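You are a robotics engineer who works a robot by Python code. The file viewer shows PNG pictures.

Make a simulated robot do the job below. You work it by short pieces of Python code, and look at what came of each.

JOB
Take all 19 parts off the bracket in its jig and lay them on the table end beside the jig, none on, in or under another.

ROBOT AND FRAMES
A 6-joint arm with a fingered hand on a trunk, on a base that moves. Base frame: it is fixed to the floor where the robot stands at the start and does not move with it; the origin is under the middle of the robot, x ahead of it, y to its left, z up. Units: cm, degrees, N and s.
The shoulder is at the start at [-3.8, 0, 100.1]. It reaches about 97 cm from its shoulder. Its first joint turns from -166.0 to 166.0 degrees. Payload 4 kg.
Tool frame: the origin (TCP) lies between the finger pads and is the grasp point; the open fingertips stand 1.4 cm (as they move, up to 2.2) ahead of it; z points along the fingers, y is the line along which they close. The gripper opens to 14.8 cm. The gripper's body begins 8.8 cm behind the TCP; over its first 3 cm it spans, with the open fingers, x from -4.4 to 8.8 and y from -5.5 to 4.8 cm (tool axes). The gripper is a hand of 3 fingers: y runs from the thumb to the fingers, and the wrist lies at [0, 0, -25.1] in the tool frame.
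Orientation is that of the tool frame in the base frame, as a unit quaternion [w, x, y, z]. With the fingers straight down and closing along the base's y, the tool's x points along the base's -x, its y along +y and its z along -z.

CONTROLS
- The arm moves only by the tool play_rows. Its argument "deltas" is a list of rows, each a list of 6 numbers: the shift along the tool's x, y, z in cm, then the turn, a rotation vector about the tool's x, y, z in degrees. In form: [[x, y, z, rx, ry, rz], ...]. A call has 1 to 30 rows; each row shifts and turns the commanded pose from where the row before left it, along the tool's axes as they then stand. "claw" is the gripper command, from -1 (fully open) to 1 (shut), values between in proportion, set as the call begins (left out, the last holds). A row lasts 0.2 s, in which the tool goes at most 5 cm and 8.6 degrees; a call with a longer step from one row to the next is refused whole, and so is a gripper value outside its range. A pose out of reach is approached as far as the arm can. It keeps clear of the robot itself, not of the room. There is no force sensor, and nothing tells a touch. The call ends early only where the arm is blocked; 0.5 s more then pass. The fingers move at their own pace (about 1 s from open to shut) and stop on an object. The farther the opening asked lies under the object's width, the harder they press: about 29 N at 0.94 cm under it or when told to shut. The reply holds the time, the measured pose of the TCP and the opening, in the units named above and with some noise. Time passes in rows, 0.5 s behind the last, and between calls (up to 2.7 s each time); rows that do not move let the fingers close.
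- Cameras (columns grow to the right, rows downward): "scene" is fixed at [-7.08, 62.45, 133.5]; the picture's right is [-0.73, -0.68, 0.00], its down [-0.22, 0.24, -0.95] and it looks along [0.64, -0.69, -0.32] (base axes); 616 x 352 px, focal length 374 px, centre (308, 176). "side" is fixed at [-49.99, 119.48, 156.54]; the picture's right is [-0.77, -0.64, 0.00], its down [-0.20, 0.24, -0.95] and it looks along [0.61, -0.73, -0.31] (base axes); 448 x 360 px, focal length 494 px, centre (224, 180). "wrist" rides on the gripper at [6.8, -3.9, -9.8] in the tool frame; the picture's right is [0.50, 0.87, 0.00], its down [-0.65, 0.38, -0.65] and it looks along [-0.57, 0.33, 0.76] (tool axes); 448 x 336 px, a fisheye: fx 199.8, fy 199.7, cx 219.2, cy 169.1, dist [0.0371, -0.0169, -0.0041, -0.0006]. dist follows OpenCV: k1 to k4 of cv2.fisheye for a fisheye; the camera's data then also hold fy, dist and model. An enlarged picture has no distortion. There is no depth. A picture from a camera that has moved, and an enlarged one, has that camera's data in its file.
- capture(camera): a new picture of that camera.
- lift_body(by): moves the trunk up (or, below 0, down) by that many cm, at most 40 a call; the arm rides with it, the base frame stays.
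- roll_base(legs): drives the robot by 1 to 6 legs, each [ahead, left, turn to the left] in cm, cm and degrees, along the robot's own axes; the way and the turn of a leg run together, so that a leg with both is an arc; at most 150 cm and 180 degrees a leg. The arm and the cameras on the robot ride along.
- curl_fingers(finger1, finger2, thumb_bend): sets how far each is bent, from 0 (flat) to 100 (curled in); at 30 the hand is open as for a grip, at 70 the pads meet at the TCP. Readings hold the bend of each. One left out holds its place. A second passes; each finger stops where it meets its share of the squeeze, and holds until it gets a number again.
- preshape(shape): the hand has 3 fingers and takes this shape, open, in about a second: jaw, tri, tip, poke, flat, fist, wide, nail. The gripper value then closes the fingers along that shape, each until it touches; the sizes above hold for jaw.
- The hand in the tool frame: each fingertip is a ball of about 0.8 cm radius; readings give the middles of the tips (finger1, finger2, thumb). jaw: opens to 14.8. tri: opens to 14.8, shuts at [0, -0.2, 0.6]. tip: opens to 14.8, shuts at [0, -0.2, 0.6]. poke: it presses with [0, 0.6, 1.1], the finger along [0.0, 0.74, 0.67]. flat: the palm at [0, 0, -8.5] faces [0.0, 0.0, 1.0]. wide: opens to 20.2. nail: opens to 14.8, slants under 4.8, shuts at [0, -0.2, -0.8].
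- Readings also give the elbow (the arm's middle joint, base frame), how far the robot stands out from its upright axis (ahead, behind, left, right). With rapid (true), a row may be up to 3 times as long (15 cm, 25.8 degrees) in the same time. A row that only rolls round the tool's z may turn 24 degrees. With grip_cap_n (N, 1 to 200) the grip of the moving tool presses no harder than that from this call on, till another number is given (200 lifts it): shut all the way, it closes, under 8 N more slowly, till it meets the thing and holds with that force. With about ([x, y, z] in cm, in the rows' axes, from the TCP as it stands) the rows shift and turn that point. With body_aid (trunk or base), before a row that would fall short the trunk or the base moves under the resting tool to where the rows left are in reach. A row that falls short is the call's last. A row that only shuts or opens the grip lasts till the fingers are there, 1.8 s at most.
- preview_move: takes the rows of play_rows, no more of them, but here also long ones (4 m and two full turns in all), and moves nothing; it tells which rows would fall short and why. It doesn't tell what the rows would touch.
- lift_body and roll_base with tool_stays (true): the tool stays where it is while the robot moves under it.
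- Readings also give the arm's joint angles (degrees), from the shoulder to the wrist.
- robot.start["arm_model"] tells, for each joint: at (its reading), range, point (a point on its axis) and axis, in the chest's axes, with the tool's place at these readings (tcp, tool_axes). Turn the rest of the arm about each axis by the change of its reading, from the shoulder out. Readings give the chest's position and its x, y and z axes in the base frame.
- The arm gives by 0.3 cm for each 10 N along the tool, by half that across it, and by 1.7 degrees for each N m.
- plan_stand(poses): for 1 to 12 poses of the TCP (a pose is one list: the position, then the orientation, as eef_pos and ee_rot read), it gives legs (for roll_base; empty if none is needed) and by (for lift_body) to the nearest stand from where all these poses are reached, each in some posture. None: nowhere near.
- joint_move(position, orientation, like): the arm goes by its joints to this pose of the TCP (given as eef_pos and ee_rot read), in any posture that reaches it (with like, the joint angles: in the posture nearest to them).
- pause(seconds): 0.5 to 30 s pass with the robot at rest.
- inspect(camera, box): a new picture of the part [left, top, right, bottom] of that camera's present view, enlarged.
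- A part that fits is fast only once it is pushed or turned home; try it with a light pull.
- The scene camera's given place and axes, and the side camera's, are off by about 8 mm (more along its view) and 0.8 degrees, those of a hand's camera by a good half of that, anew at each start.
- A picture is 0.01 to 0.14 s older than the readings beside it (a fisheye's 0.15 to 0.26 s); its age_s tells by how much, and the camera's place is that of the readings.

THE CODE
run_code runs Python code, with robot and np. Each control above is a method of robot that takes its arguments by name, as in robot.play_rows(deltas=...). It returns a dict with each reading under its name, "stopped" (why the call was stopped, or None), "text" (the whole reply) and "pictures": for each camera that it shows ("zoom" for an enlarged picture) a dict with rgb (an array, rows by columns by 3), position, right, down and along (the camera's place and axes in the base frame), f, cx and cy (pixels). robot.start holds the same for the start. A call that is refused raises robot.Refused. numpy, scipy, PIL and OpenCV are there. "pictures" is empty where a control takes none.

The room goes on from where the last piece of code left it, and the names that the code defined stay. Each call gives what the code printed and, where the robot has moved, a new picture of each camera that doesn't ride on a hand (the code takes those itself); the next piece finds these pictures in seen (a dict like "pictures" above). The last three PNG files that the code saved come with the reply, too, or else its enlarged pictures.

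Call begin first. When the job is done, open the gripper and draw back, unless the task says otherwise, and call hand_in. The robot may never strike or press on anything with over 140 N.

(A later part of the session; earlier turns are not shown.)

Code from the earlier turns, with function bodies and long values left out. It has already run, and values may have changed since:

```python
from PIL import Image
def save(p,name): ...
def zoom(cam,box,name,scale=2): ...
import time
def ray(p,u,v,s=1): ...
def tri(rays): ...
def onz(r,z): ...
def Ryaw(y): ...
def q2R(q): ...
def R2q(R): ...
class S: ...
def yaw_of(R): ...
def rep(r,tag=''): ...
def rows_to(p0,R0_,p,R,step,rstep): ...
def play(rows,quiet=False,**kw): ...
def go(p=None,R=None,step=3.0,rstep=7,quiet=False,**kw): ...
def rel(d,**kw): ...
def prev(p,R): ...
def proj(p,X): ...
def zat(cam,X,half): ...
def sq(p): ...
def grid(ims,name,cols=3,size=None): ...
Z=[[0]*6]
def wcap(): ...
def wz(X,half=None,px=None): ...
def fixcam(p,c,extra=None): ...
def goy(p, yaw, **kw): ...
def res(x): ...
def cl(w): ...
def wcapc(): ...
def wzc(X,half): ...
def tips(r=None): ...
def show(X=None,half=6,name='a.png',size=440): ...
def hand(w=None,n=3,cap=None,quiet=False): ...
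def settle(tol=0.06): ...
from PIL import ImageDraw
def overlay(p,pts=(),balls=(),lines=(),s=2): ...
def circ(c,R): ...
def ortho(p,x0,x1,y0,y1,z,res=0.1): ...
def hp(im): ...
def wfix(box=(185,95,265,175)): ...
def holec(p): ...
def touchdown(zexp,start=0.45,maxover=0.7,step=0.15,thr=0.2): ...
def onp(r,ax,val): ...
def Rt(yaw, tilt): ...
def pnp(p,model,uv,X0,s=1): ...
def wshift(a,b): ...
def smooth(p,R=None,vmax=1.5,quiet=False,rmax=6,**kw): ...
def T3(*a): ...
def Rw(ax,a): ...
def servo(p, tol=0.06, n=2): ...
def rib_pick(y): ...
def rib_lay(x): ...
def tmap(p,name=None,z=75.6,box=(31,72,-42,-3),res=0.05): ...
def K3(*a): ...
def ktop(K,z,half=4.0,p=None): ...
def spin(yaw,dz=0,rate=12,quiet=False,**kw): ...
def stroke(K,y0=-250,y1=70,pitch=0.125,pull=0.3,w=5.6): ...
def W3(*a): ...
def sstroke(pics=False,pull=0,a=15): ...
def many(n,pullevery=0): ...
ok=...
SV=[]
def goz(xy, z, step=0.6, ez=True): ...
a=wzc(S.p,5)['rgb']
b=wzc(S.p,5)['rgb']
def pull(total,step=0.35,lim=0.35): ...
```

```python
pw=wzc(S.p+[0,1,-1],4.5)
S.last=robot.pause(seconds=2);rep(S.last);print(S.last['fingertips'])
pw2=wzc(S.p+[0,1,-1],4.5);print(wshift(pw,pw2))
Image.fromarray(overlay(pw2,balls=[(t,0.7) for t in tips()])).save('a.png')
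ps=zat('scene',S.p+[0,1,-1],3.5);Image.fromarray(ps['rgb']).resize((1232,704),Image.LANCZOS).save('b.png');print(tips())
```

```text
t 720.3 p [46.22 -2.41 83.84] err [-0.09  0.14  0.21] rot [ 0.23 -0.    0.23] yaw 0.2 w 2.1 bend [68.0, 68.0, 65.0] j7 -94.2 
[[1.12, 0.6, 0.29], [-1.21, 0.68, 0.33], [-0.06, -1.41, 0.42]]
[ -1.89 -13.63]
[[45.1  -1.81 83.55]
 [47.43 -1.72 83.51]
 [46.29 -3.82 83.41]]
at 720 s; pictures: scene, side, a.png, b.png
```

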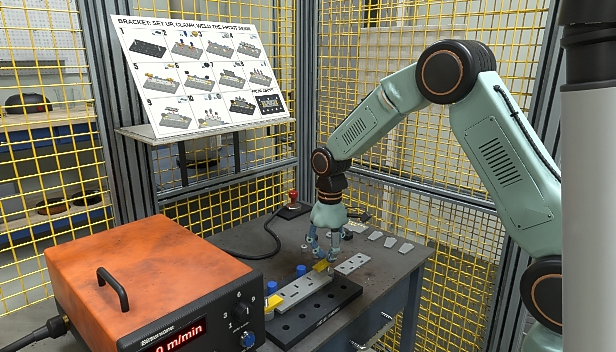

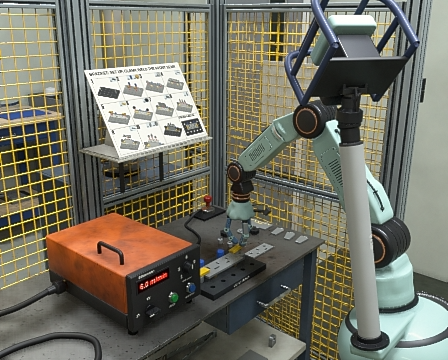

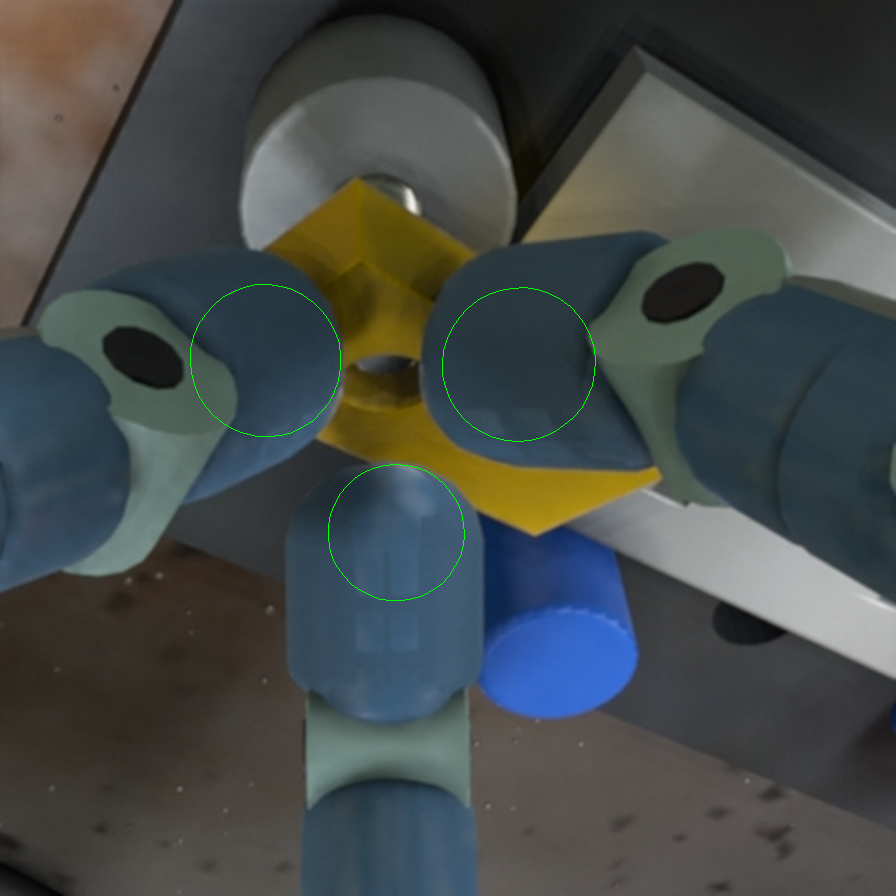

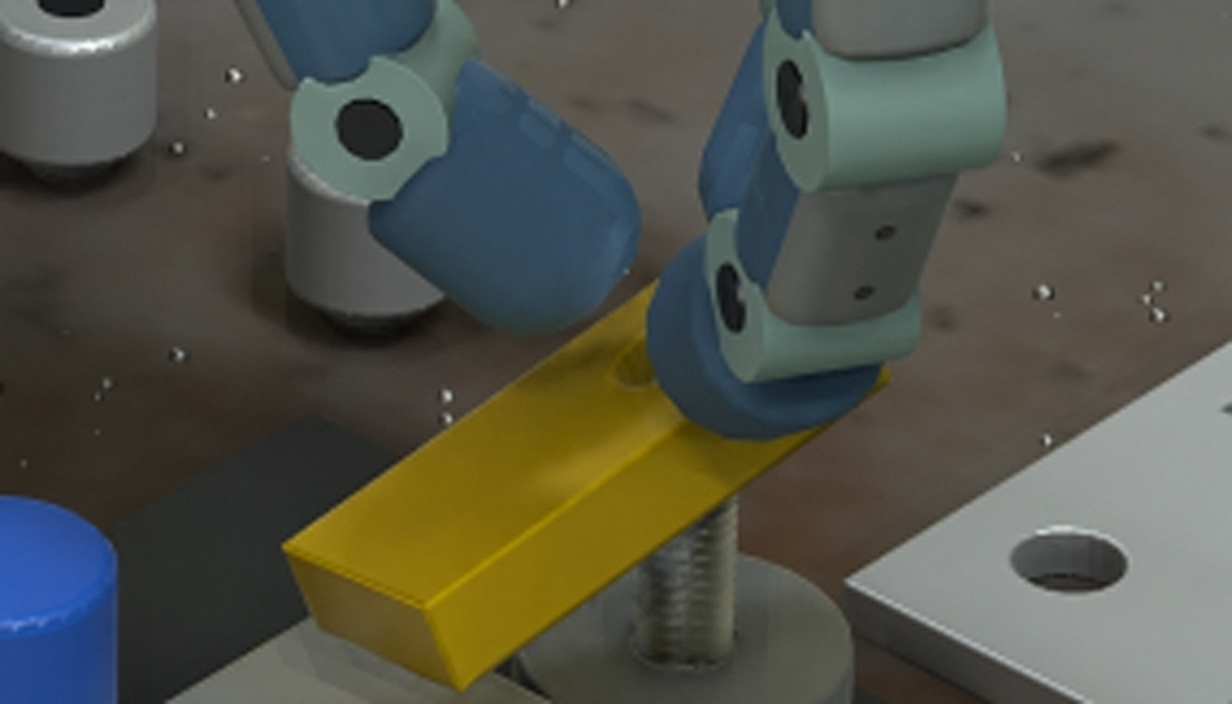

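```python
ims=[]
for i in range(6):
    play(rows_to(S.p,S.R,S.p+[0,0,-0.3],S.R,1,5)+Z,quiet=True);r=S.last;e=r['eef_pos'][2]-S.p[2];print(round(e,2),r['eef_pos'],r['fingertips'],r['gripper_width'])
    ims.append(sq(zat('scene',[46.3,-1.4,81.7],3.5)))
    if e>0.5: break
grid(ims,'a.png')
```

```text
0.1 [46.44, -2.5, 83.43] [[1.08, 0.67, 0.36], [-1.21, 0.68, 0.33], [-0.06, -1.41, 0.42]] 2.1
0.18 [46.28, -2.44, 83.21] [[0.89, 0.45, 0.48], [-1.06, 0.61, 0.51], [0.0, -1.1, 0.52]] 0.78
0.27 [46.35, -2.57, 83.0] [[0.76, 0.44, 0.58], [-0.67, 0.36, 0.63], [0.03, -0.75, 0.61]] 0.0
0.53 [46.33, -2.58, 82.96] [[0.61, 0.43, 0.53], [-0.67, 0.36, 0.63], [0.03, -0.75, 0.61]] 0.0
at 724 s; pictures: scene, side, a.png
```

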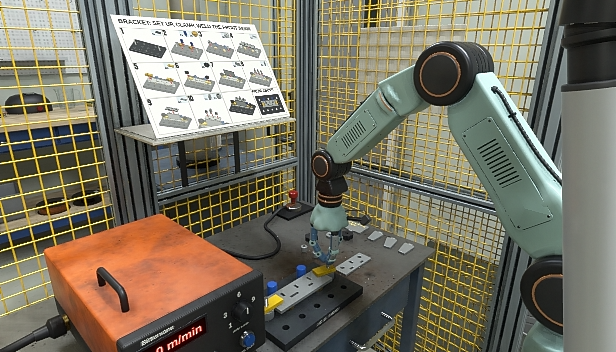

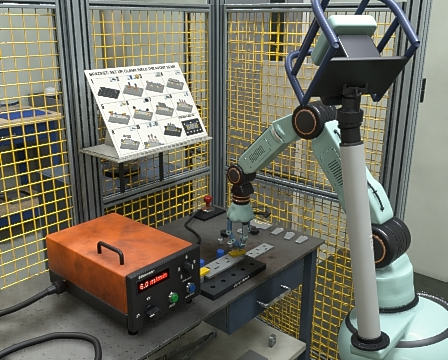

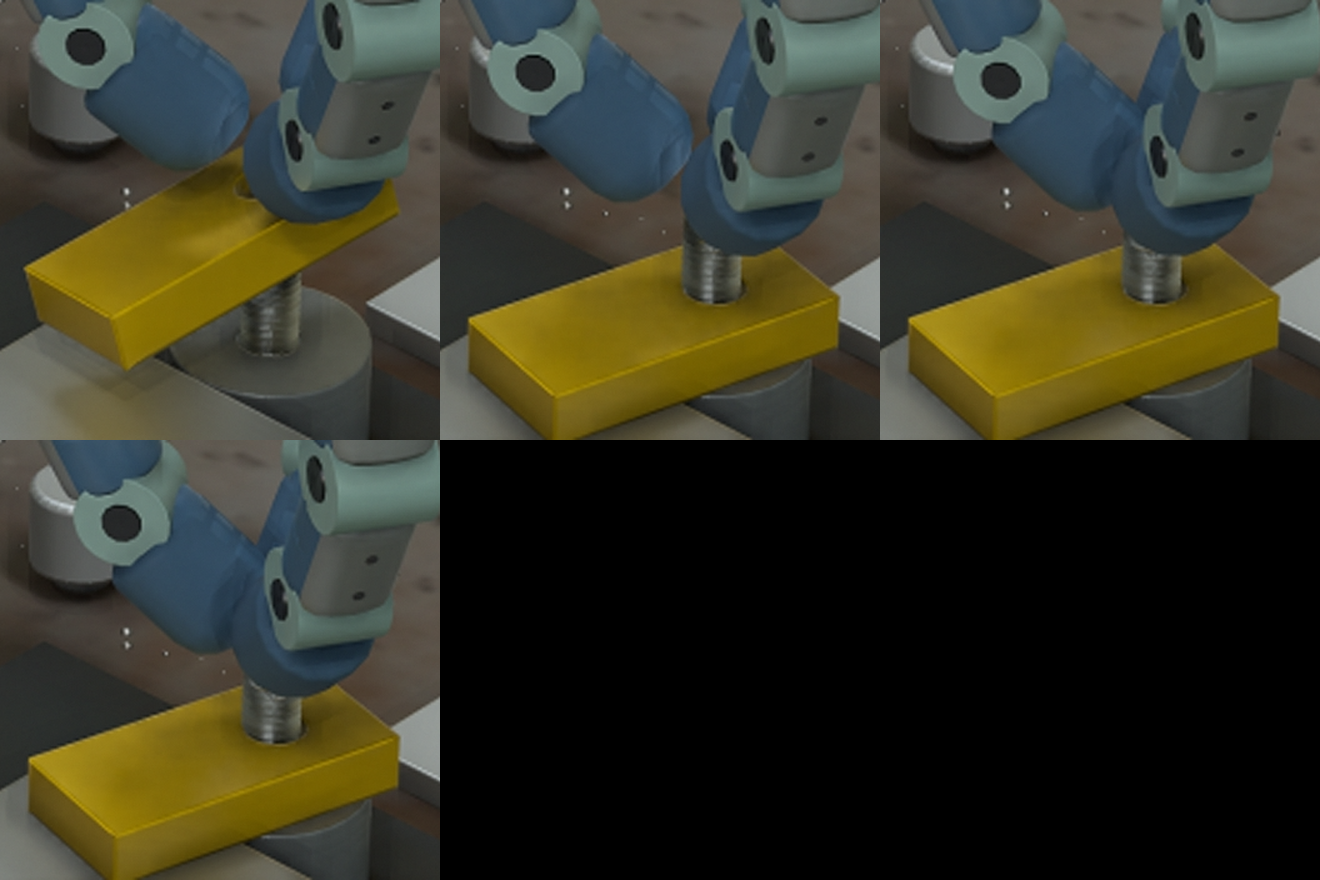

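```python
rel([0,0,0.6],quiet=True);hand(4,quiet=True);rel([0,0,4],quiet=True)
r=robot.preshape(shape='nail');S.last=r
goy([46.3,-1.5,86],-30,quiet=True);S.last=robot.pause(seconds=0.6);p=wzc([46.3,-1.2,80],5.5)
Image.fromarray(ortho(p,42.35,50.35,-5.2,2.8,80.2,0.0125)[0]).save('a.png')
hand(4.2,n=4)
```

```text
t 732.8 p [46.41 -1.39 86.21] err [0.11 0.11 0.21] rot [ 0.08 -0.14  0.45] yaw -29.5 w 4.0 bend [63.0, 63.0, 51.0] j7 -62.4 
tips tool [[2.46, 1.4, -0.87], [-2.51, 1.53, -0.78], [-0.03, -2.83, -0.83]]
tips world [[44.96, 1.04, 87.08], [49.35, -1.3, 87.0], [45.04, -3.87, 87.03]]
at 733 s; pictures: scene, side, a.png
```

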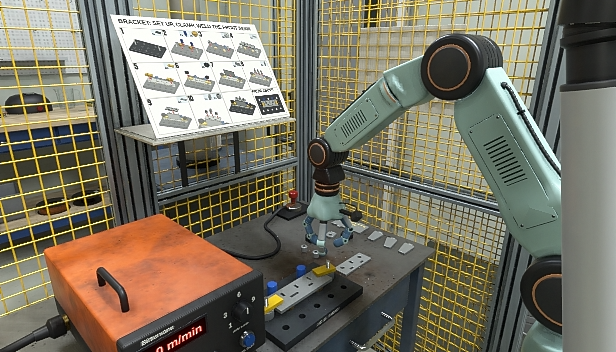

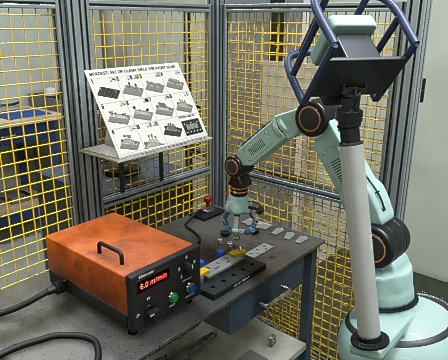

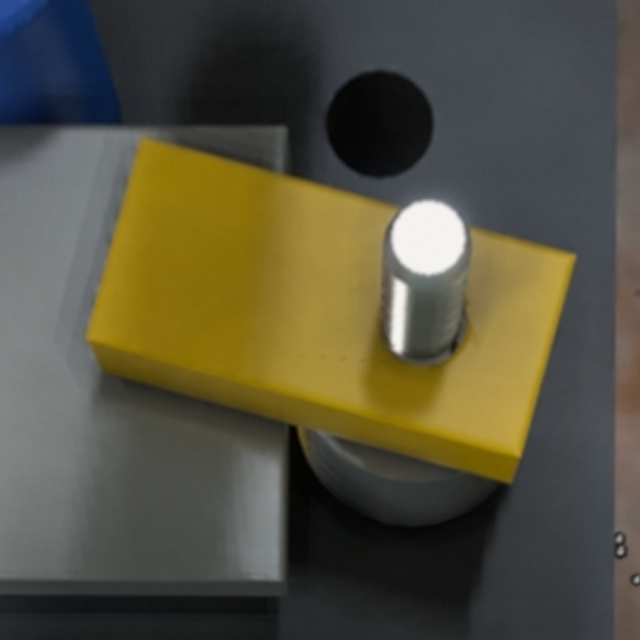

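```python
goy([46.36,-2.4,84],-15,claw=cl(4.3),quiet=True)
hit=touchdown(79.25,start=0.5,maxover=0.45)
print(tips())
rel([0,0,0.08],quiet=True)
a=sq(zat('scene',[46.3,-1.8,80.3],4))
hand(None,n=5,cap=10);b=sq(zat('scene',[46.3,-1.8,80.3],4))
pull(0.7)
grid([a,b,wzc(S.p,5)['rgb'],sq(zat('scene',[46.3,-1.8,80.3],4))],'a.png',cols=2)
```

```text
touch False [(79.75, 79.99), (79.6, 79.81), (79.45, 79.57), (79.3, 79.48), (79.15, 79.36), (79.0, 79.09), (78.85, 79.04), (78.7, 78.95)] [[2.42, 1.56, -0.88], [-2.44, 1.4, -0.88], [-0.03, -2.83, -0.83]]
[[44.25 -0.24 79.84]
 [48.92 -1.62 79.83]
 [45.52 -5.11 79.77]]
 t 742.9 p [46.39 -2.34 78.97] err [0.03 0.06 0.19] rot [ 0.11 -0.01  0.41] yaw -14.6 w 2.91 bend [68.0, 69.0, 55.0] j7 -78.8 
tips tool [[1.94, 0.99, -0.88], [-1.92, 0.86, -0.93], [-0.04, -2.34, -0.97]]
tips world [[44.76, -0.89, 79.85], [48.46, -1.99, 79.9], [45.84, -4.62, 79.94]]
pull [0.19, 0.03] [[1.94, 0.99, -0.88], [-1.92, 0.86, -0.93], [-0.02, -2.27, -1.09]]
at 744 s; pictures: scene, side, a.png
```

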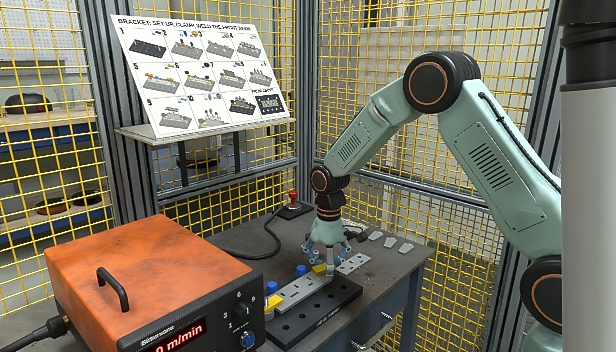

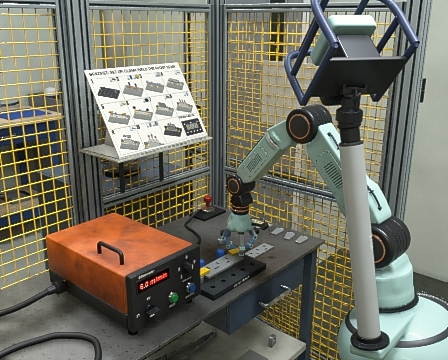

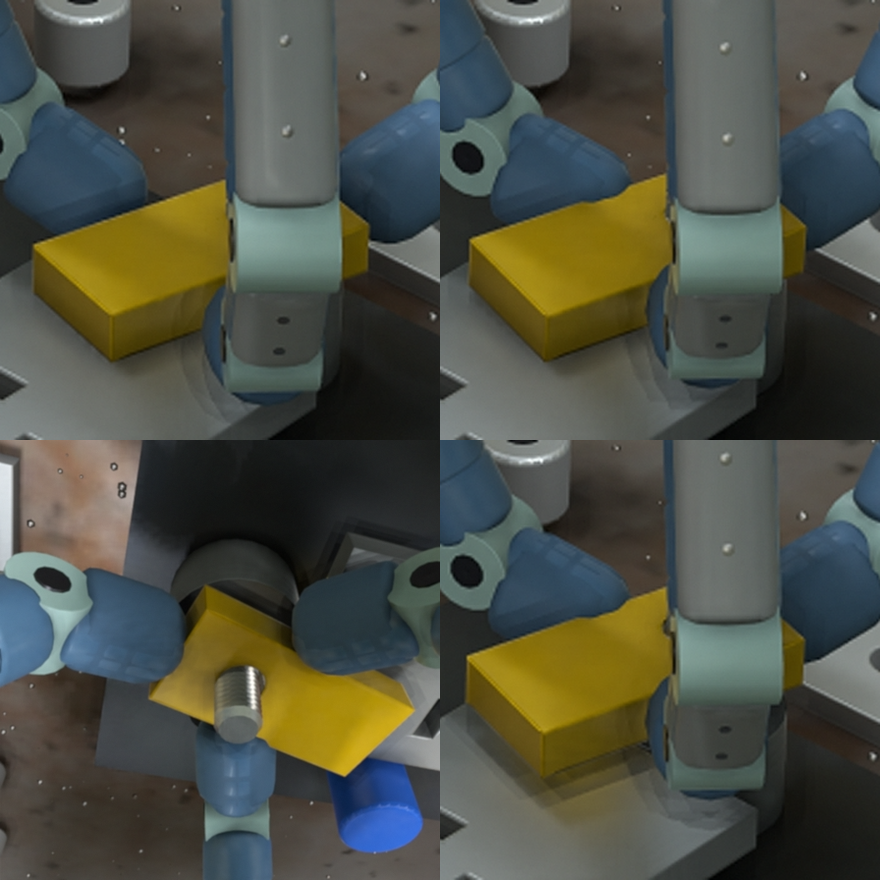

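```python
pull(1.4)
pw=wzc(S.p+[0,1,0],4.5);S.last=robot.pause(seconds=2);print(S.last['fingertips']);pw2=wzc(S.p+[0,1,0],4.5);print(wshift(pw,pw2))
if np.abs(wshift(pw,pw2)).max()<3:
    pull(1.7)
show(S.p+[0,0.5,0.5],half=5)
```

```text
pull [0.13, 0.14, 0.2, 0.06] [[1.9, 1.08, -0.84], [-1.87, 1.11, -0.93], [0.02, -2.19, -0.92]]
[[1.9, 1.08, -0.84], [-1.76, 1.05, -0.8], [0.02, -2.19, -0.92]]
[0.34 0.73]
pull [0.05, 0.04, 0.1, 0.21, 0.22] [[1.85, 1.21, -0.91], [-1.87, 1.07, -0.83], [-0.01, -2.22, -1.03]]
at 751 s; pictures: scene, side, a.png
```

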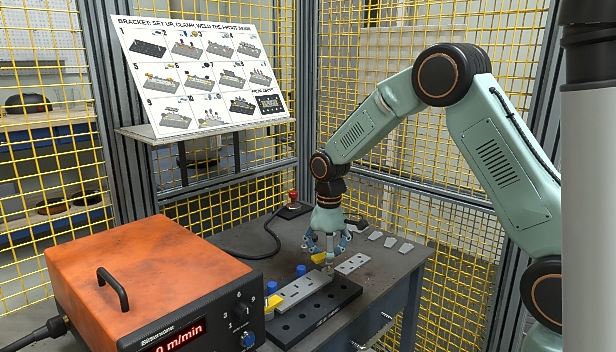

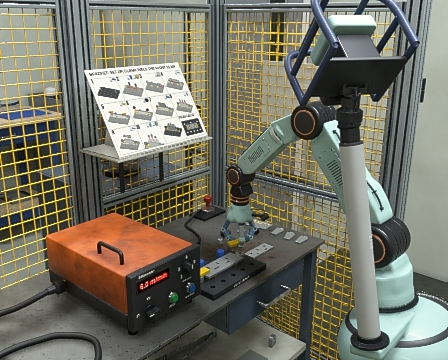

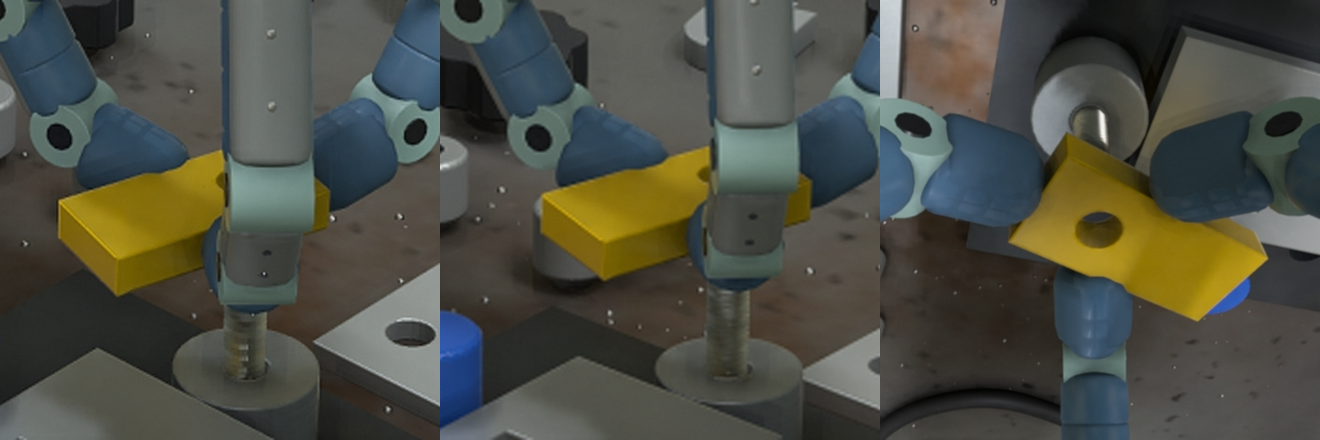

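```python
def rect(x0,x1,y0,y1): return np.array([[x0,y0],[x1,y0],[x1,y1],[x0,y1]],float)
def disc(x,y,R): t=np.linspace(0,2*np.pi,16,endpoint=False);return np.stack([x+R*np.cos(t),y+R*np.sin(t)],1)
OB={'top':(rect(44.7,49.3,-20.6,-8.5),.6),'rib1':(rect(50.3,53.7,-36.9,-30.2),.55),'rib2':(np.array([[46,-29.5],[48.3,-35.3],[44.8,-36.2],[43.9,-29.9]]),.55),
'rib3':(rect(38.3,42.2,-37,-29.7),.55),'web':(rect(56.6,68.8,-37.8,-30.7),.6),'lug':(rect(61,64.5,-25.5,-21.8),.8),'k1':(disc(64.8,-16.3,2.05),2.2),'k2':(disc(57.8,-25.6,2.05),2.2),
'b1':(disc(62.05,-10.05,.95),2.05),'b2':(disc(57,-10,.95),2.05),'jig':(rect(37.1,54.2,-5.4,21.5),2.0)}
def pdist(P,poly):
    P=np.atleast_2d(P);A=poly;B=np.roll(poly,-1,0);D=B-A
    t=np.clip(((P[:,None]-A)*D).sum(2)/(D*D).sum(1),0,1);d=np.linalg.norm(P[:,None]-A-t[...,None]*D,axis=2).min(1)
    cr=D[:,0]*(P[:,None,1]-A[:,1])-D[:,1]*(P[:,None,0]-A[:,0]);ins=(cr>=0).all(1)|(cr<=0).all(1)
    return np.where(ins,0,d)
def fingerpts(xy,yaw,r,h,shape):
    ch=np.array([[0,0],[1.4,1.45],[2.45,4.7]]) if shape=='jaw' else np.array([[0,0.15],[1.8,0.7],[3.3,3.7]])
    c=np.vstack([np.linspace(ch[0],ch[1],4),np.linspace(ch[1],ch[2],5)[1:]]);out=[]
    for a in np.radians(np.array([150,30,270])+yaw):
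        out.append(np.stack([xy[0]+(r+c[:,0])*np.cos(a),xy[1]+(r+c[:,0])*np.sin(a),h+c[:,1]],1))
    return np.vstack(out)
def clear(xy,yaw,r,h,shape,part):
    P=fingerpts(xy,yaw,r,h,shape);best=(9,'');gap=(9,'')
    Q=np.vstack([np.linspace(part[i],part[(i+1)%len(part)],6 if len(part)<8 else 2) for i in range(len(part))])
    for k,(poly,H) in OB.items():
        d=np.hypot(pdist(P[:,:2],poly),np.maximum(P[:,2]-H,0)).min()-0.95;best=min(best,(round(float(d),2),k))
        gap=min(gap,(round(float(pdist(Q,poly).min()),2),k))
    return best,gap
def placed(xy,yaw,loc):
    c,s=np.cos(np.radians(yaw)),np.sin(np.radians(yaw));return np.array(xy)+loc@np.array([[c,s],[-s,c]])
strap=rect(-1.3,1.3,-1.6,4.0)
res_=[]
for x in np.arange(50,53.1,0.5):
    for y in np.arange(-27,-22.9,0.5):
        for yaw in range(-240,60,15):
            b,g=clear((x,y),yaw,2.9,0.7,'nail',placed((x,y),yaw,strap));res_.append((min(b[0]+0.8,g[0]),x,y,yaw,b,g))
res_.sort(reverse=True)
for r_ in res_[:12]:print(r_)
```

```text
(2.09, np.float64(51.5), np.float64(-24.0), -210, (1.35, 'rib1'), (2.09, 'rib1'))
(2.06, np.float64(51.5), np.float64(-23.5), -210, (1.42, 'k2'), (2.06, 'top'))
(2.04, np.float64(52.0), np.float64(-24.0), -210, (1.24, 'k2'), (2.09, 'rib1'))
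(1.94, np.float64(51.0), np.float64(-24.0), -210, (1.34, 'rib1'), (1.94, 'top'))
(1.87, np.float64(51.5), np.float64(-23.0), -210, (1.17, 'k2'), (1.87, 'top'))
(1.8, np.float64(52.0), np.float64(-23.5), -210, (1.0, 'k2'), (2.53, 'top'))
(1.78, np.float64(50.0), np.float64(-24.0), -90, (1.34, 'rib1'), (1.78, 'k2'))
(1.74, np.float64(52.0), np.float64(-26.0), 45, (0.94, 'rib1'), (1.79, 'k2'))
(1.7200000000000002, np.float64(52.0), np.float64(-24.0), -225, (0.92, 'rib1'), (2.12, 'k2'))
(1.7200000000000002, np.float64(51.5), np.float64(-24.0), -225, (0.92, 'rib1'), (2.55, 'rib1'))
(1.7200000000000002, np.float64(51.0), np.float64(-24.0), -225, (0.92, 'rib1'), (2.34, 'top'))
(1.7200000000000002, np.float64(50.5), np.float64(-24.0), -225, (0.92, 'rib1'), (1.95, 'top'))
at 751 s; pictures: none, as the robot has not moved
```

```python
rng=np.random.default_rng(0)
OB0=dict(OB)
items=[('s1',strap,1.0,2.9,0.7,'nail'),('s2',strap,1.0,2.9,0.7,'nail'),('sp1',disc(0,0,1.6),2.05,2.9,1.3,'jaw'),('sp2',disc(0,0,1.6),2.05,2.9,1.3,'jaw'),
('r1',disc(0,0,1.5),2.7,2.8,2.0,'jaw'),('r2',disc(0,0,1.5),2.7,2.8,2.0,'jaw'),('p1',disc(0,0,1.25),5,2.6,3.8,'jaw'),('p2',disc(0,0,1.25),5,2.6,3.8,'jaw')]
BASE=rect(35.6,41.6,-26.3,-8.9)
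def near(xy,O):return {k:v for k,v in O.items() if np.linalg.norm(v[0].mean(0)-xy)<9+np.ptp(v[0],axis=0).max()/2}
def score(X,verbose=False):
    global OB
    O=dict(OB0);vals=[]
    for i,((n,loc,H,r,h,sh),(x,y,yaw)) in enumerate(zip(items,X)):
        if i==2: O['base']=(BASE,0.8)
        part=placed((x,y),yaw,loc);OB=near(np.array([x,y]),O)
        b,g=clear((x,y),yaw,r,h,sh,part)
        v=min(b[0]+0.7,g[0],72.0+1.5-np.hypot(x+3.8,y),-7.3+1.5-part[:,1].max())
        if i<2: v=min(v,part[:,0].min()-42.4)
        vals.append(v);O[n]=(part,H)
        if verbose: print(n,np.round([x,y,yaw],1),b,g)
    OB=dict(OB0);vals=np.array(vals);return -np.log(np.exp(-6*vals).sum())/6
X=np.array([[51.5,-23.5,-210],[48,-25,90],[59.8,-19.8,0],[54.5,-17.5,0],[59.3,-14.3,0],[52.5,-13.3,0],[52.3,-8.6,0],[66.3,-10.8,0]],float)
X[0]=[52,-24,0];X[1]=[45.8,-26.3,0]
best=(score(X),X.copy());cur=best;t0=time.time();it=0
while time.time()-t0<70:
    it+=1;T=0.06*(1-(time.time()-t0)/70)+0.003;Y=cur[1].copy();i=rng.integers(8)
    if rng.random()<0.25: Y[i,2]=rng.uniform(-180,180);Y[i,:2]+=rng.normal(0,0.7,2)
    else: Y[i]+=rng.normal(0,1,3)*[0.35,0.35,8]
    s=score(Y)
    if s>cur[0] or rng.random()<np.exp((s-cur[0])/T): cur=(s,Y)
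    if cur[0]>best[0]: best=cur
print(it,best[0]);score(best[1],True);PL=best[1]
def drawplan(PL):
    I=Image.new('RGB',(720,760),'white');d=ImageDraw.Draw(I);f=lambda P:[((-5-p[1])*20,(71-p[0])*20) for p in P]
    for k,(poly,H) in OB0.items(): d.polygon(f(poly),outline='black',fill='lightgray');d.text(f([poly.mean(0)])[0],k,fill='black')
    d.polygon(f(BASE),outline='blue')
    for (n,loc,H,r,h,sh),(x,y,yaw) in zip(items,PL):
        d.polygon(f(placed((x,y),yaw,loc)),outline='red');d.text(f([(x,y)])[0],n,fill='red')
    I.save('a.png')
drawplan(PL)
```

```text
2907 0.22857646355921227
s1 [ 51.8 -23.2 -86.1] (0.65, 'k2') (0.35, 'k2')
s2 [  44.9  -24.9 -135.8] (-0.1, 's1') (1.17, 'rib2')
sp1 [ 58.5 -19.8 148.9] (0.25, 'lug') (1.63, 'lug')
sp2 [ 53.  -17.  -71.7] (0.08, 'sp1') (2.08, 'top')
r1 [ 58.6 -15.  -86.4] (0.36, 'sp1') (1.68, 'sp1')
r2 [ 53.4 -12.   90.3] (0.05, 'sp2') (1.65, 'b2')
p1 [51.2 -8.2 55. ] (0.37, 'r2') (0.69, 'top')
p2 [ 63.9  -8.1 -65. ] (0.8, 'b1') (0.54, 'b1')
at 751 s; pictures: a.png
```

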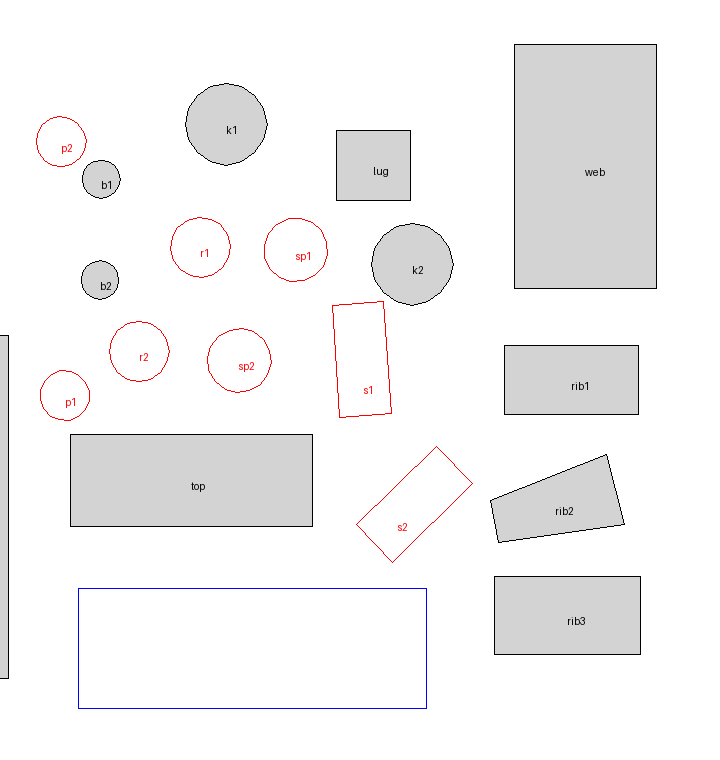

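```python
def cands(xs,ys,O):
    global OB
    out=[]
    for x in xs:
        for y in ys:
            OB=near(np.array([x,y]),O)
            for yaw in range(-180,180,15):
                part=placed((x,y),yaw,strap)
                if part[:,1].max()>-20.5 or part[:,0].min()<43: continue
                b,g=clear((x,y),yaw,2.8,0.7,'nail',part);out.append((min(b[0]+0.9,g[0]),float(x),float(y),yaw,b,g))
    OB=dict(OB0);return sorted(out,reverse=True)
C1=[c for c in cands(np.arange(50,54.1,0.5),np.arange(-27.5,-21.9,0.5),OB0) if c[0]>1.25]
C2=[c for c in cands(np.arange(43,48.1,0.5),np.arange(-27.5,-21.9,0.5),OB0) if c[0]>1.15]
print(len(C1),len(C2));out=[]
for a in C1[:70]:
    OB={'s1':(placed(a[1:3],a[3],strap),1.0)}
    for b in C2[:60]:
        f,g=clear(b[1:3],b[3],2.8,0.7,'nail',placed(b[1:3],b[3],strap));out.append((min(a[0],b[0],f[0]+0.9,g[0]),a,b,f,g))
OB=dict(OB0);out.sort(reverse=True)
for o in out[:8]:print(o)
PL[0]=out[0][1][1:4];PL[1]=out[0][2][1:4];PL[6]=[67.6,-21,0];PL[7]=[67.2,-11.3,0];drawplan(PL)
```

```text
129 104
(1.4, (1.42, 52.5, -25.5, 30, (0.61, 'rib1'), (1.42, 'k2')), (1.4, 45.0, -26.5, -75, (0.5, 'rib2'), (1.72, 'rib2')), (2.32, 's1'), (1.5, 's1'))
(1.3900000000000001, (1.42, 52.5, -25.5, 30, (0.61, 'rib1'), (1.42, 'k2')), (1.3900000000000001, 47.5, -26.5, 60, (0.49, 'rib2'), (2.07, 'rib2')), (0.55, 's1'), (1.6, 's1'))
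(1.34, (1.59, 52.5, -24.5, 150, (1.06, 'k2'), (1.59, 'rib1')), (1.36, 45.0, -24.0, -150, (0.54, 'top'), (1.36, 'top')), (0.57, 's1'), (1.34, 's1'))
(1.29, (1.72, 52.5, -24.0, 150, (0.82, 'k2'), (2.09, 'k2')), (1.29, 47.0, -24.5, 135, (0.39, 'top'), (1.4, 'rib2')), (0.75, 's1'), (1.54, 's1'))
(1.29, (1.59, 52.5, -24.5, 150, (1.06, 'k2'), (1.59, 'rib1')), (1.29, 47.0, -24.5, 135, (0.39, 'top'), (1.4, 'rib2')), (0.62, 's1'), (1.79, 's1'))
(1.29, (1.47, 52.5, -23.5, 150, (0.57, 'k2'), (2.31, 'k2')), (1.29, 47.0, -24.5, 135, (0.39, 'top'), (1.4, 'rib2')), (0.87, 's1'), (1.29, 's1'))
(1.25, (1.45, 52.5, -24.5, 135, (0.57, 'rib1'), (1.45, 'k2')), (1.29, 47.0, -24.5, 135, (0.39, 'top'), (1.4, 'rib2')), (0.35, 's1'), (1.29, 's1'))
(1.23, (1.72, 52.5, -24.0, 150, (0.82, 'k2'), (2.09, 'k2')), (1.36, 45.0, -24.0, -150, (0.54, 'top'), (1.36, 'top')), (0.33, 's1'), (1.25, 's1'))
at 751 s; pictures: a.png
```

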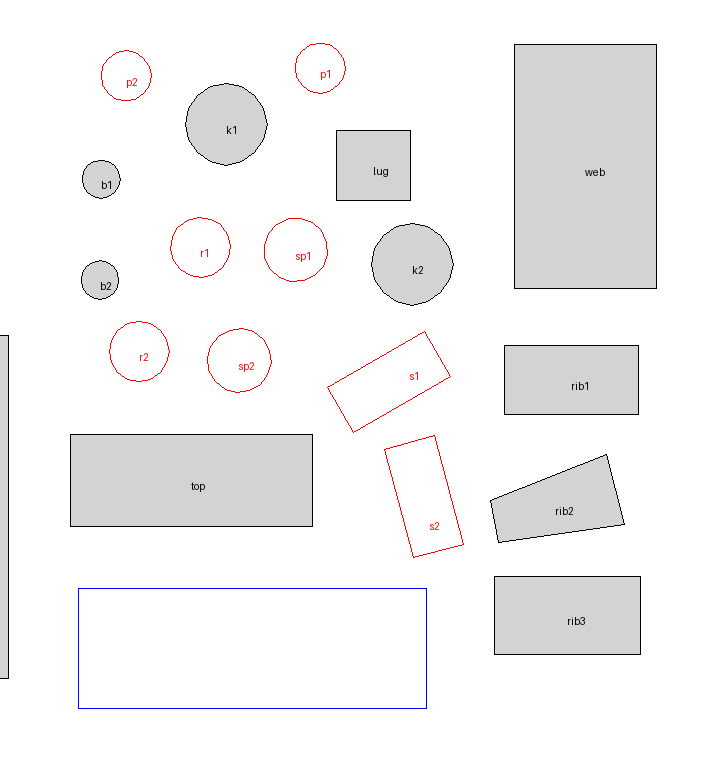

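```python
smooth(S.p+[0,0,1.5],quiet=True)
smooth([52.5,-25.5,82],Ryaw(30),vmax=2,rmax=5);S.yaw=30
smooth([52.5,-25.5,77.5],vmax=1.2,quiet=True);r=settle();e=np.array(r['eef_pos'])-S.p
go(S.p-[e[0],e[1],0],quiet=True);print(r['fingertips'])
hit=touchdown(75.0,start=0.5,maxover=0.6)
show([52,-24.5,75.8],half=7)
```

```text
t 756.0 p [ 52.69 -25.34  82.06] err [0.19 0.16 0.06] rot [0.11 0.03 0.13] yaw 30.1 w 2.89 bend [68.0, 68.0, 55.0] j7 -147.8 
[[1.85, 1.21, -0.91], [-1.74, 1.09, -0.82], [0.09, -2.19, -0.9]]
touch True [(75.5, 75.59), (75.35, 75.5), (75.2, 75.39), (75.05, 75.11), (74.9, 75.06), (74.75, 75.02), (74.6, 75.0)] [[1.85, 1.21, -0.91], [-1.83, 1.1, -0.92], [0.09, -2.19, -0.9]]
at 765 s; pictures: scene, side, a.png
```

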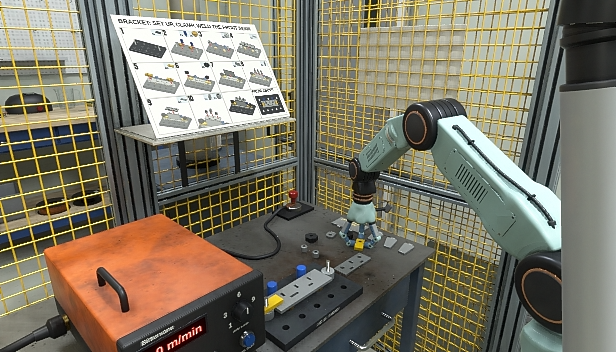

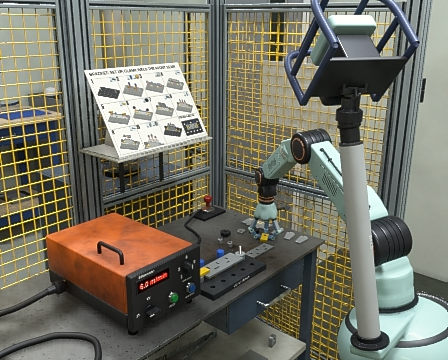

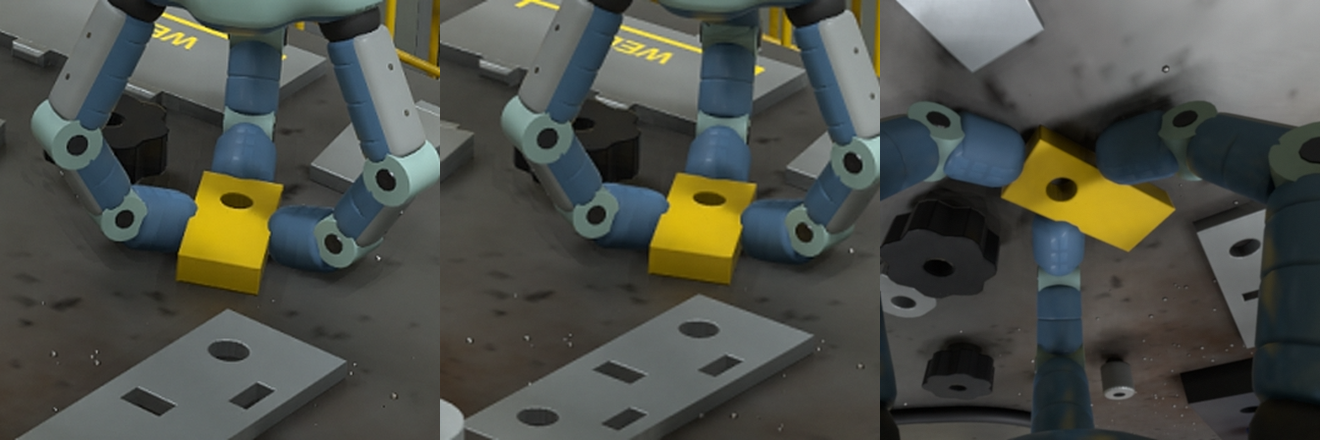

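```python
rel([0,0,0.12],quiet=True);hand(3.9,n=4,quiet=True)
rel([0,0,4],step=0.8,quiet=True);settle();show([52,-24.5,75.8],half=7,name='b.png')
smooth([50,-15,88],vmax=2.5,quiet=True,claw=cl(4.3))
smooth([46.38,16.15,86],Ryaw(0),vmax=2.5,quiet=True);S.yaw=0
smooth([46.38,16.15,81],vmax=1.5,quiet=True)
goz([46.38,16.15],79.03)
a=wzc(S.p+[0,1,1],5)['rgb']
hand(None,n=5,cap=10);b=wzc(S.p+[0,1,1],5)['rgb']
pull(1.4)
grid([a,b,wzc(S.p+[0,1,1],5)['rgb'],sq(zat('scene',[46.3,16.5,80.8],4))],'a.png',cols=2)
```

```text
want [46.38, 16.15, 79.03] at [46.38, 16.18, 79.15]
 t 781.3 p [46.38 16.17 79.14] err [-0.02  0.09  0.2 ] rot [ 0.11 -0.11  0.11] yaw 0.1 w 2.89 bend [67.0, 69.0, 55.0] j7 -68.3 
tips tool [[2.04, 1.02, -0.89], [-1.88, 0.89, -0.91], [0.06, -2.22, -1.01]]
tips world [[44.34, 17.18, 80.03], [48.26, 17.06, 80.06], [46.32, 13.95, 80.15]]
pull [0.09, 0.11, 0.04, 0.13] [[2.03, 1.08, -0.78], [-1.95, 0.9, -0.83], [-0.01, -2.03, -0.85]]
at 784 s; pictures: scene, side, b.png, a.png
```

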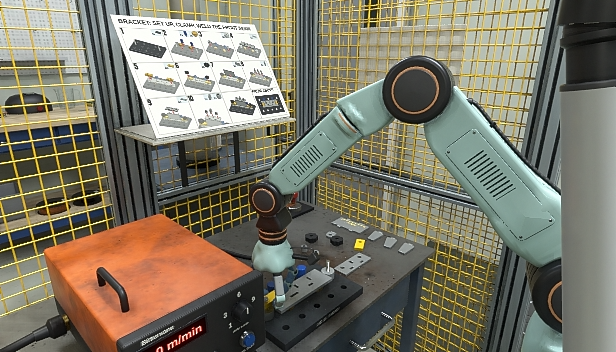

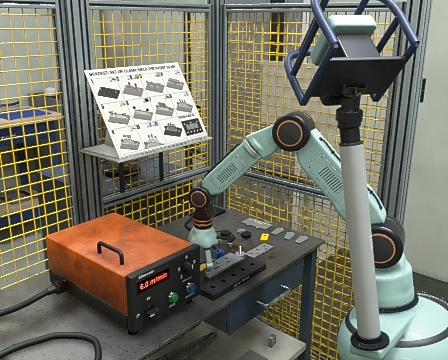

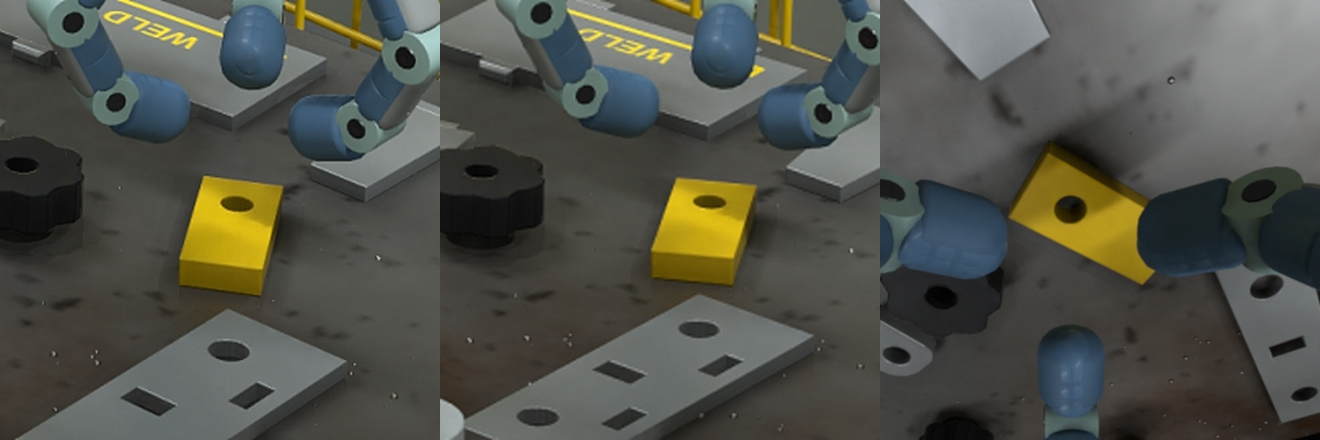

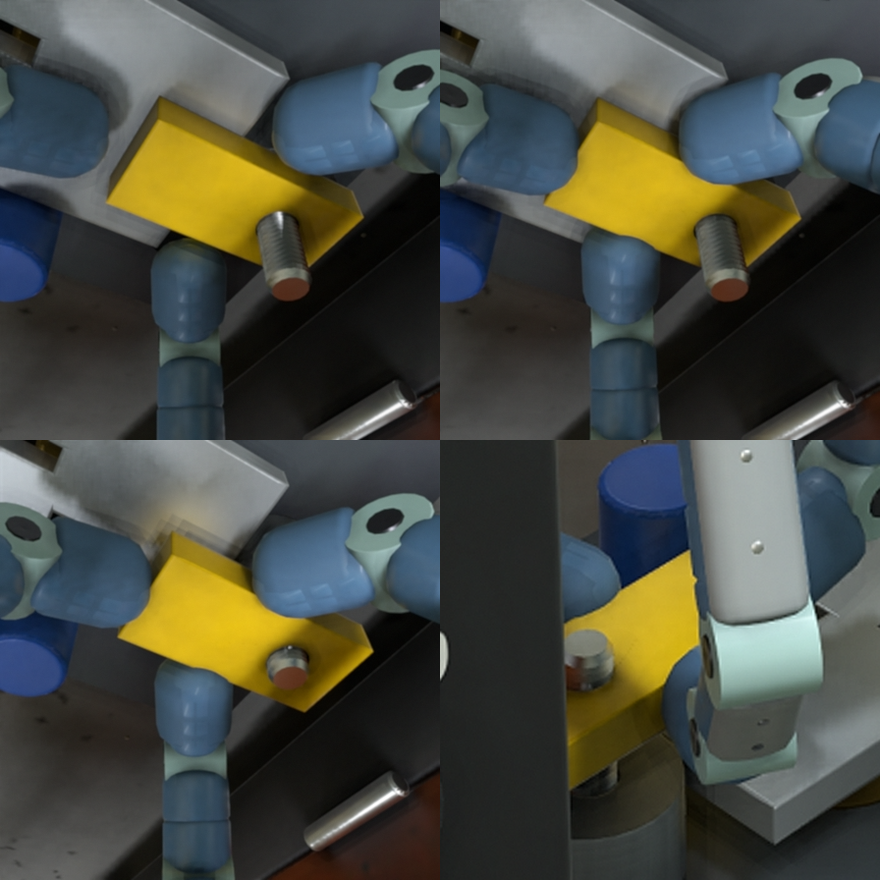

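```python
pw=wzc(S.p+[0,1,0],4.5);S.last=robot.pause(seconds=2);print(S.last['fingertips']);pw2=wzc(S.p+[0,1,0],4.5);sh=wshift(pw,pw2);print(sh)
if np.abs(sh).max()<3 and pull(2.1):
    smooth(S.p+[0,0,2],quiet=True);print(S.last['fingertips'])
    smooth([44,4,84.5],vmax=2,quiet=True)
    smooth([45,-26.5,82],Ryaw(-75),vmax=2,rmax=5);S.yaw=-75
    smooth([45,-26.5,77.5],vmax=1.2,quiet=True);r=settle();e=np.array(r['eef_pos'])-S.p
    go(S.p-[e[0],e[1],0],quiet=True);print(r['fingertips'])
    hit=touchdown(75.05,start=0.5,maxover=0.6)
show(S.p+[1,0,0.8],half=7)
```

```text
[[2.03, 1.08, -0.78], [-1.9, 0.96, -0.8], [-0.01, -2.03, -0.85]]
[-0.25  0.25]
pull [0.08, 0.09, 0.07, 0.17, 0.15, 0.07, 0.03] [[2.01, 1.15, -0.83], [-1.9, 0.96, -0.8], [0.01, -2.07, -0.85]]
[[2.01, 1.15, -0.83], [-1.9, 0.96, -0.8], [0.01, -2.07, -0.85]]
 t 799.7 p [ 45.04 -26.33  82.03] err [0.04 0.17 0.03] rot [ 0.02 -0.16  0.37] yaw -74.6 w 2.88 bend [67.0, 68.0, 56.0] j7 -49.1 
[[2.01, 1.15, -0.83], [-1.9, 0.96, -0.8], [0.01, -2.07, -0.85]]
touch True [(75.55, 75.69), (75.4, 75.47), (75.25, 75.29), (75.1, 75.07), (74.95, 74.96), (74.8, 74.92), (74.65, 74.93), (74.5, 74.94)] [[2.06, 0.99, -0.85], [-1.95, 0.9, -0.89], [0.02, -2.09, -1.03]]
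at 810 s; pictures: scene, side, a.png
```

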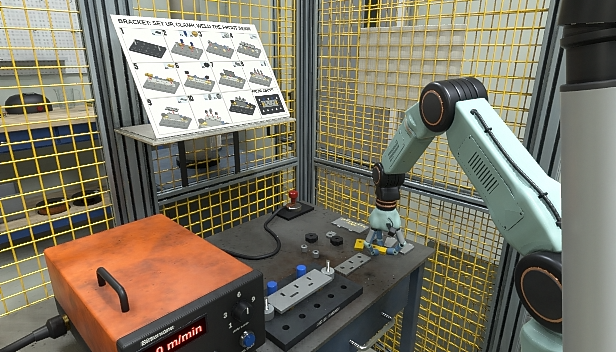

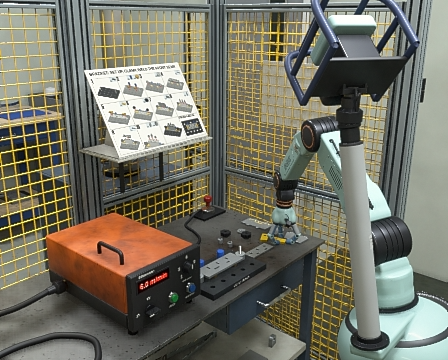

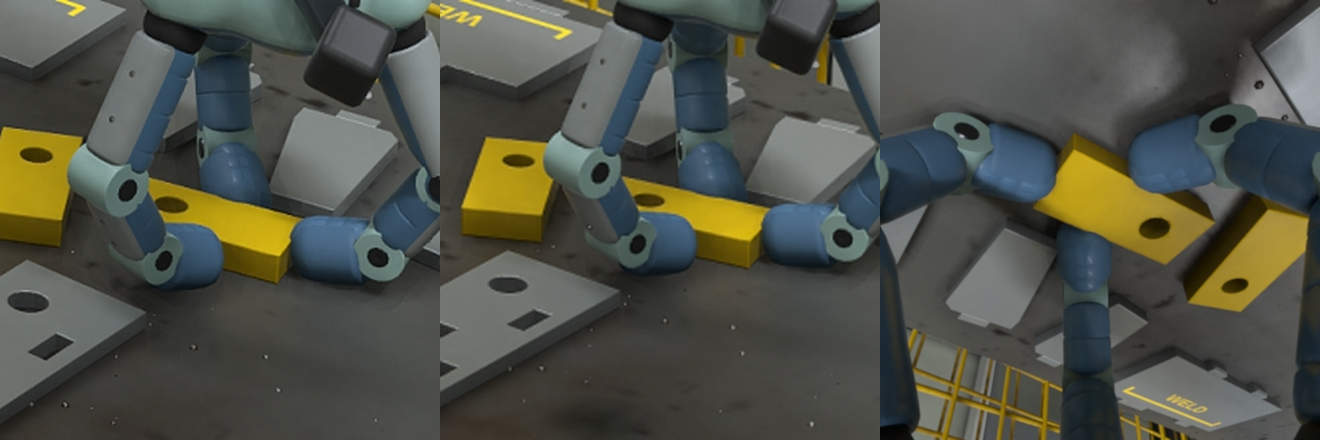

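```python
rel([0,0,0.15],quiet=True);hand(3.9,n=4,quiet=True)
rel([0,0,4],step=0.8,quiet=True)
smooth([50,-22,98],Ryaw(-30),vmax=3,quiet=True);S.yaw=-30
S.last=robot.preshape(shape='jaw');hand(14.8,quiet=True)
goy([56,-22,100],-30,quiet=True);S.last=robot.pause(seconds=0.6)
tmap(wzc([51,-22,75],24),'a.png')
goy([48,8,90],-30,quiet=True);S.last=robot.pause(seconds=0.6);p=wzc([46.4,8,79],13)
Image.fromarray(ortho(p,40,54,-6,22,79.2,0.025)[0]).save('b.png')
ps=zat('scene',[46,8,78.5],9);Image.fromarray(ps['rgb']).resize((1232,704),Image.LANCZOS).save('c.png')
```

```text
at 823 s; pictures: scene, side, a.png, b.png, c.png
```

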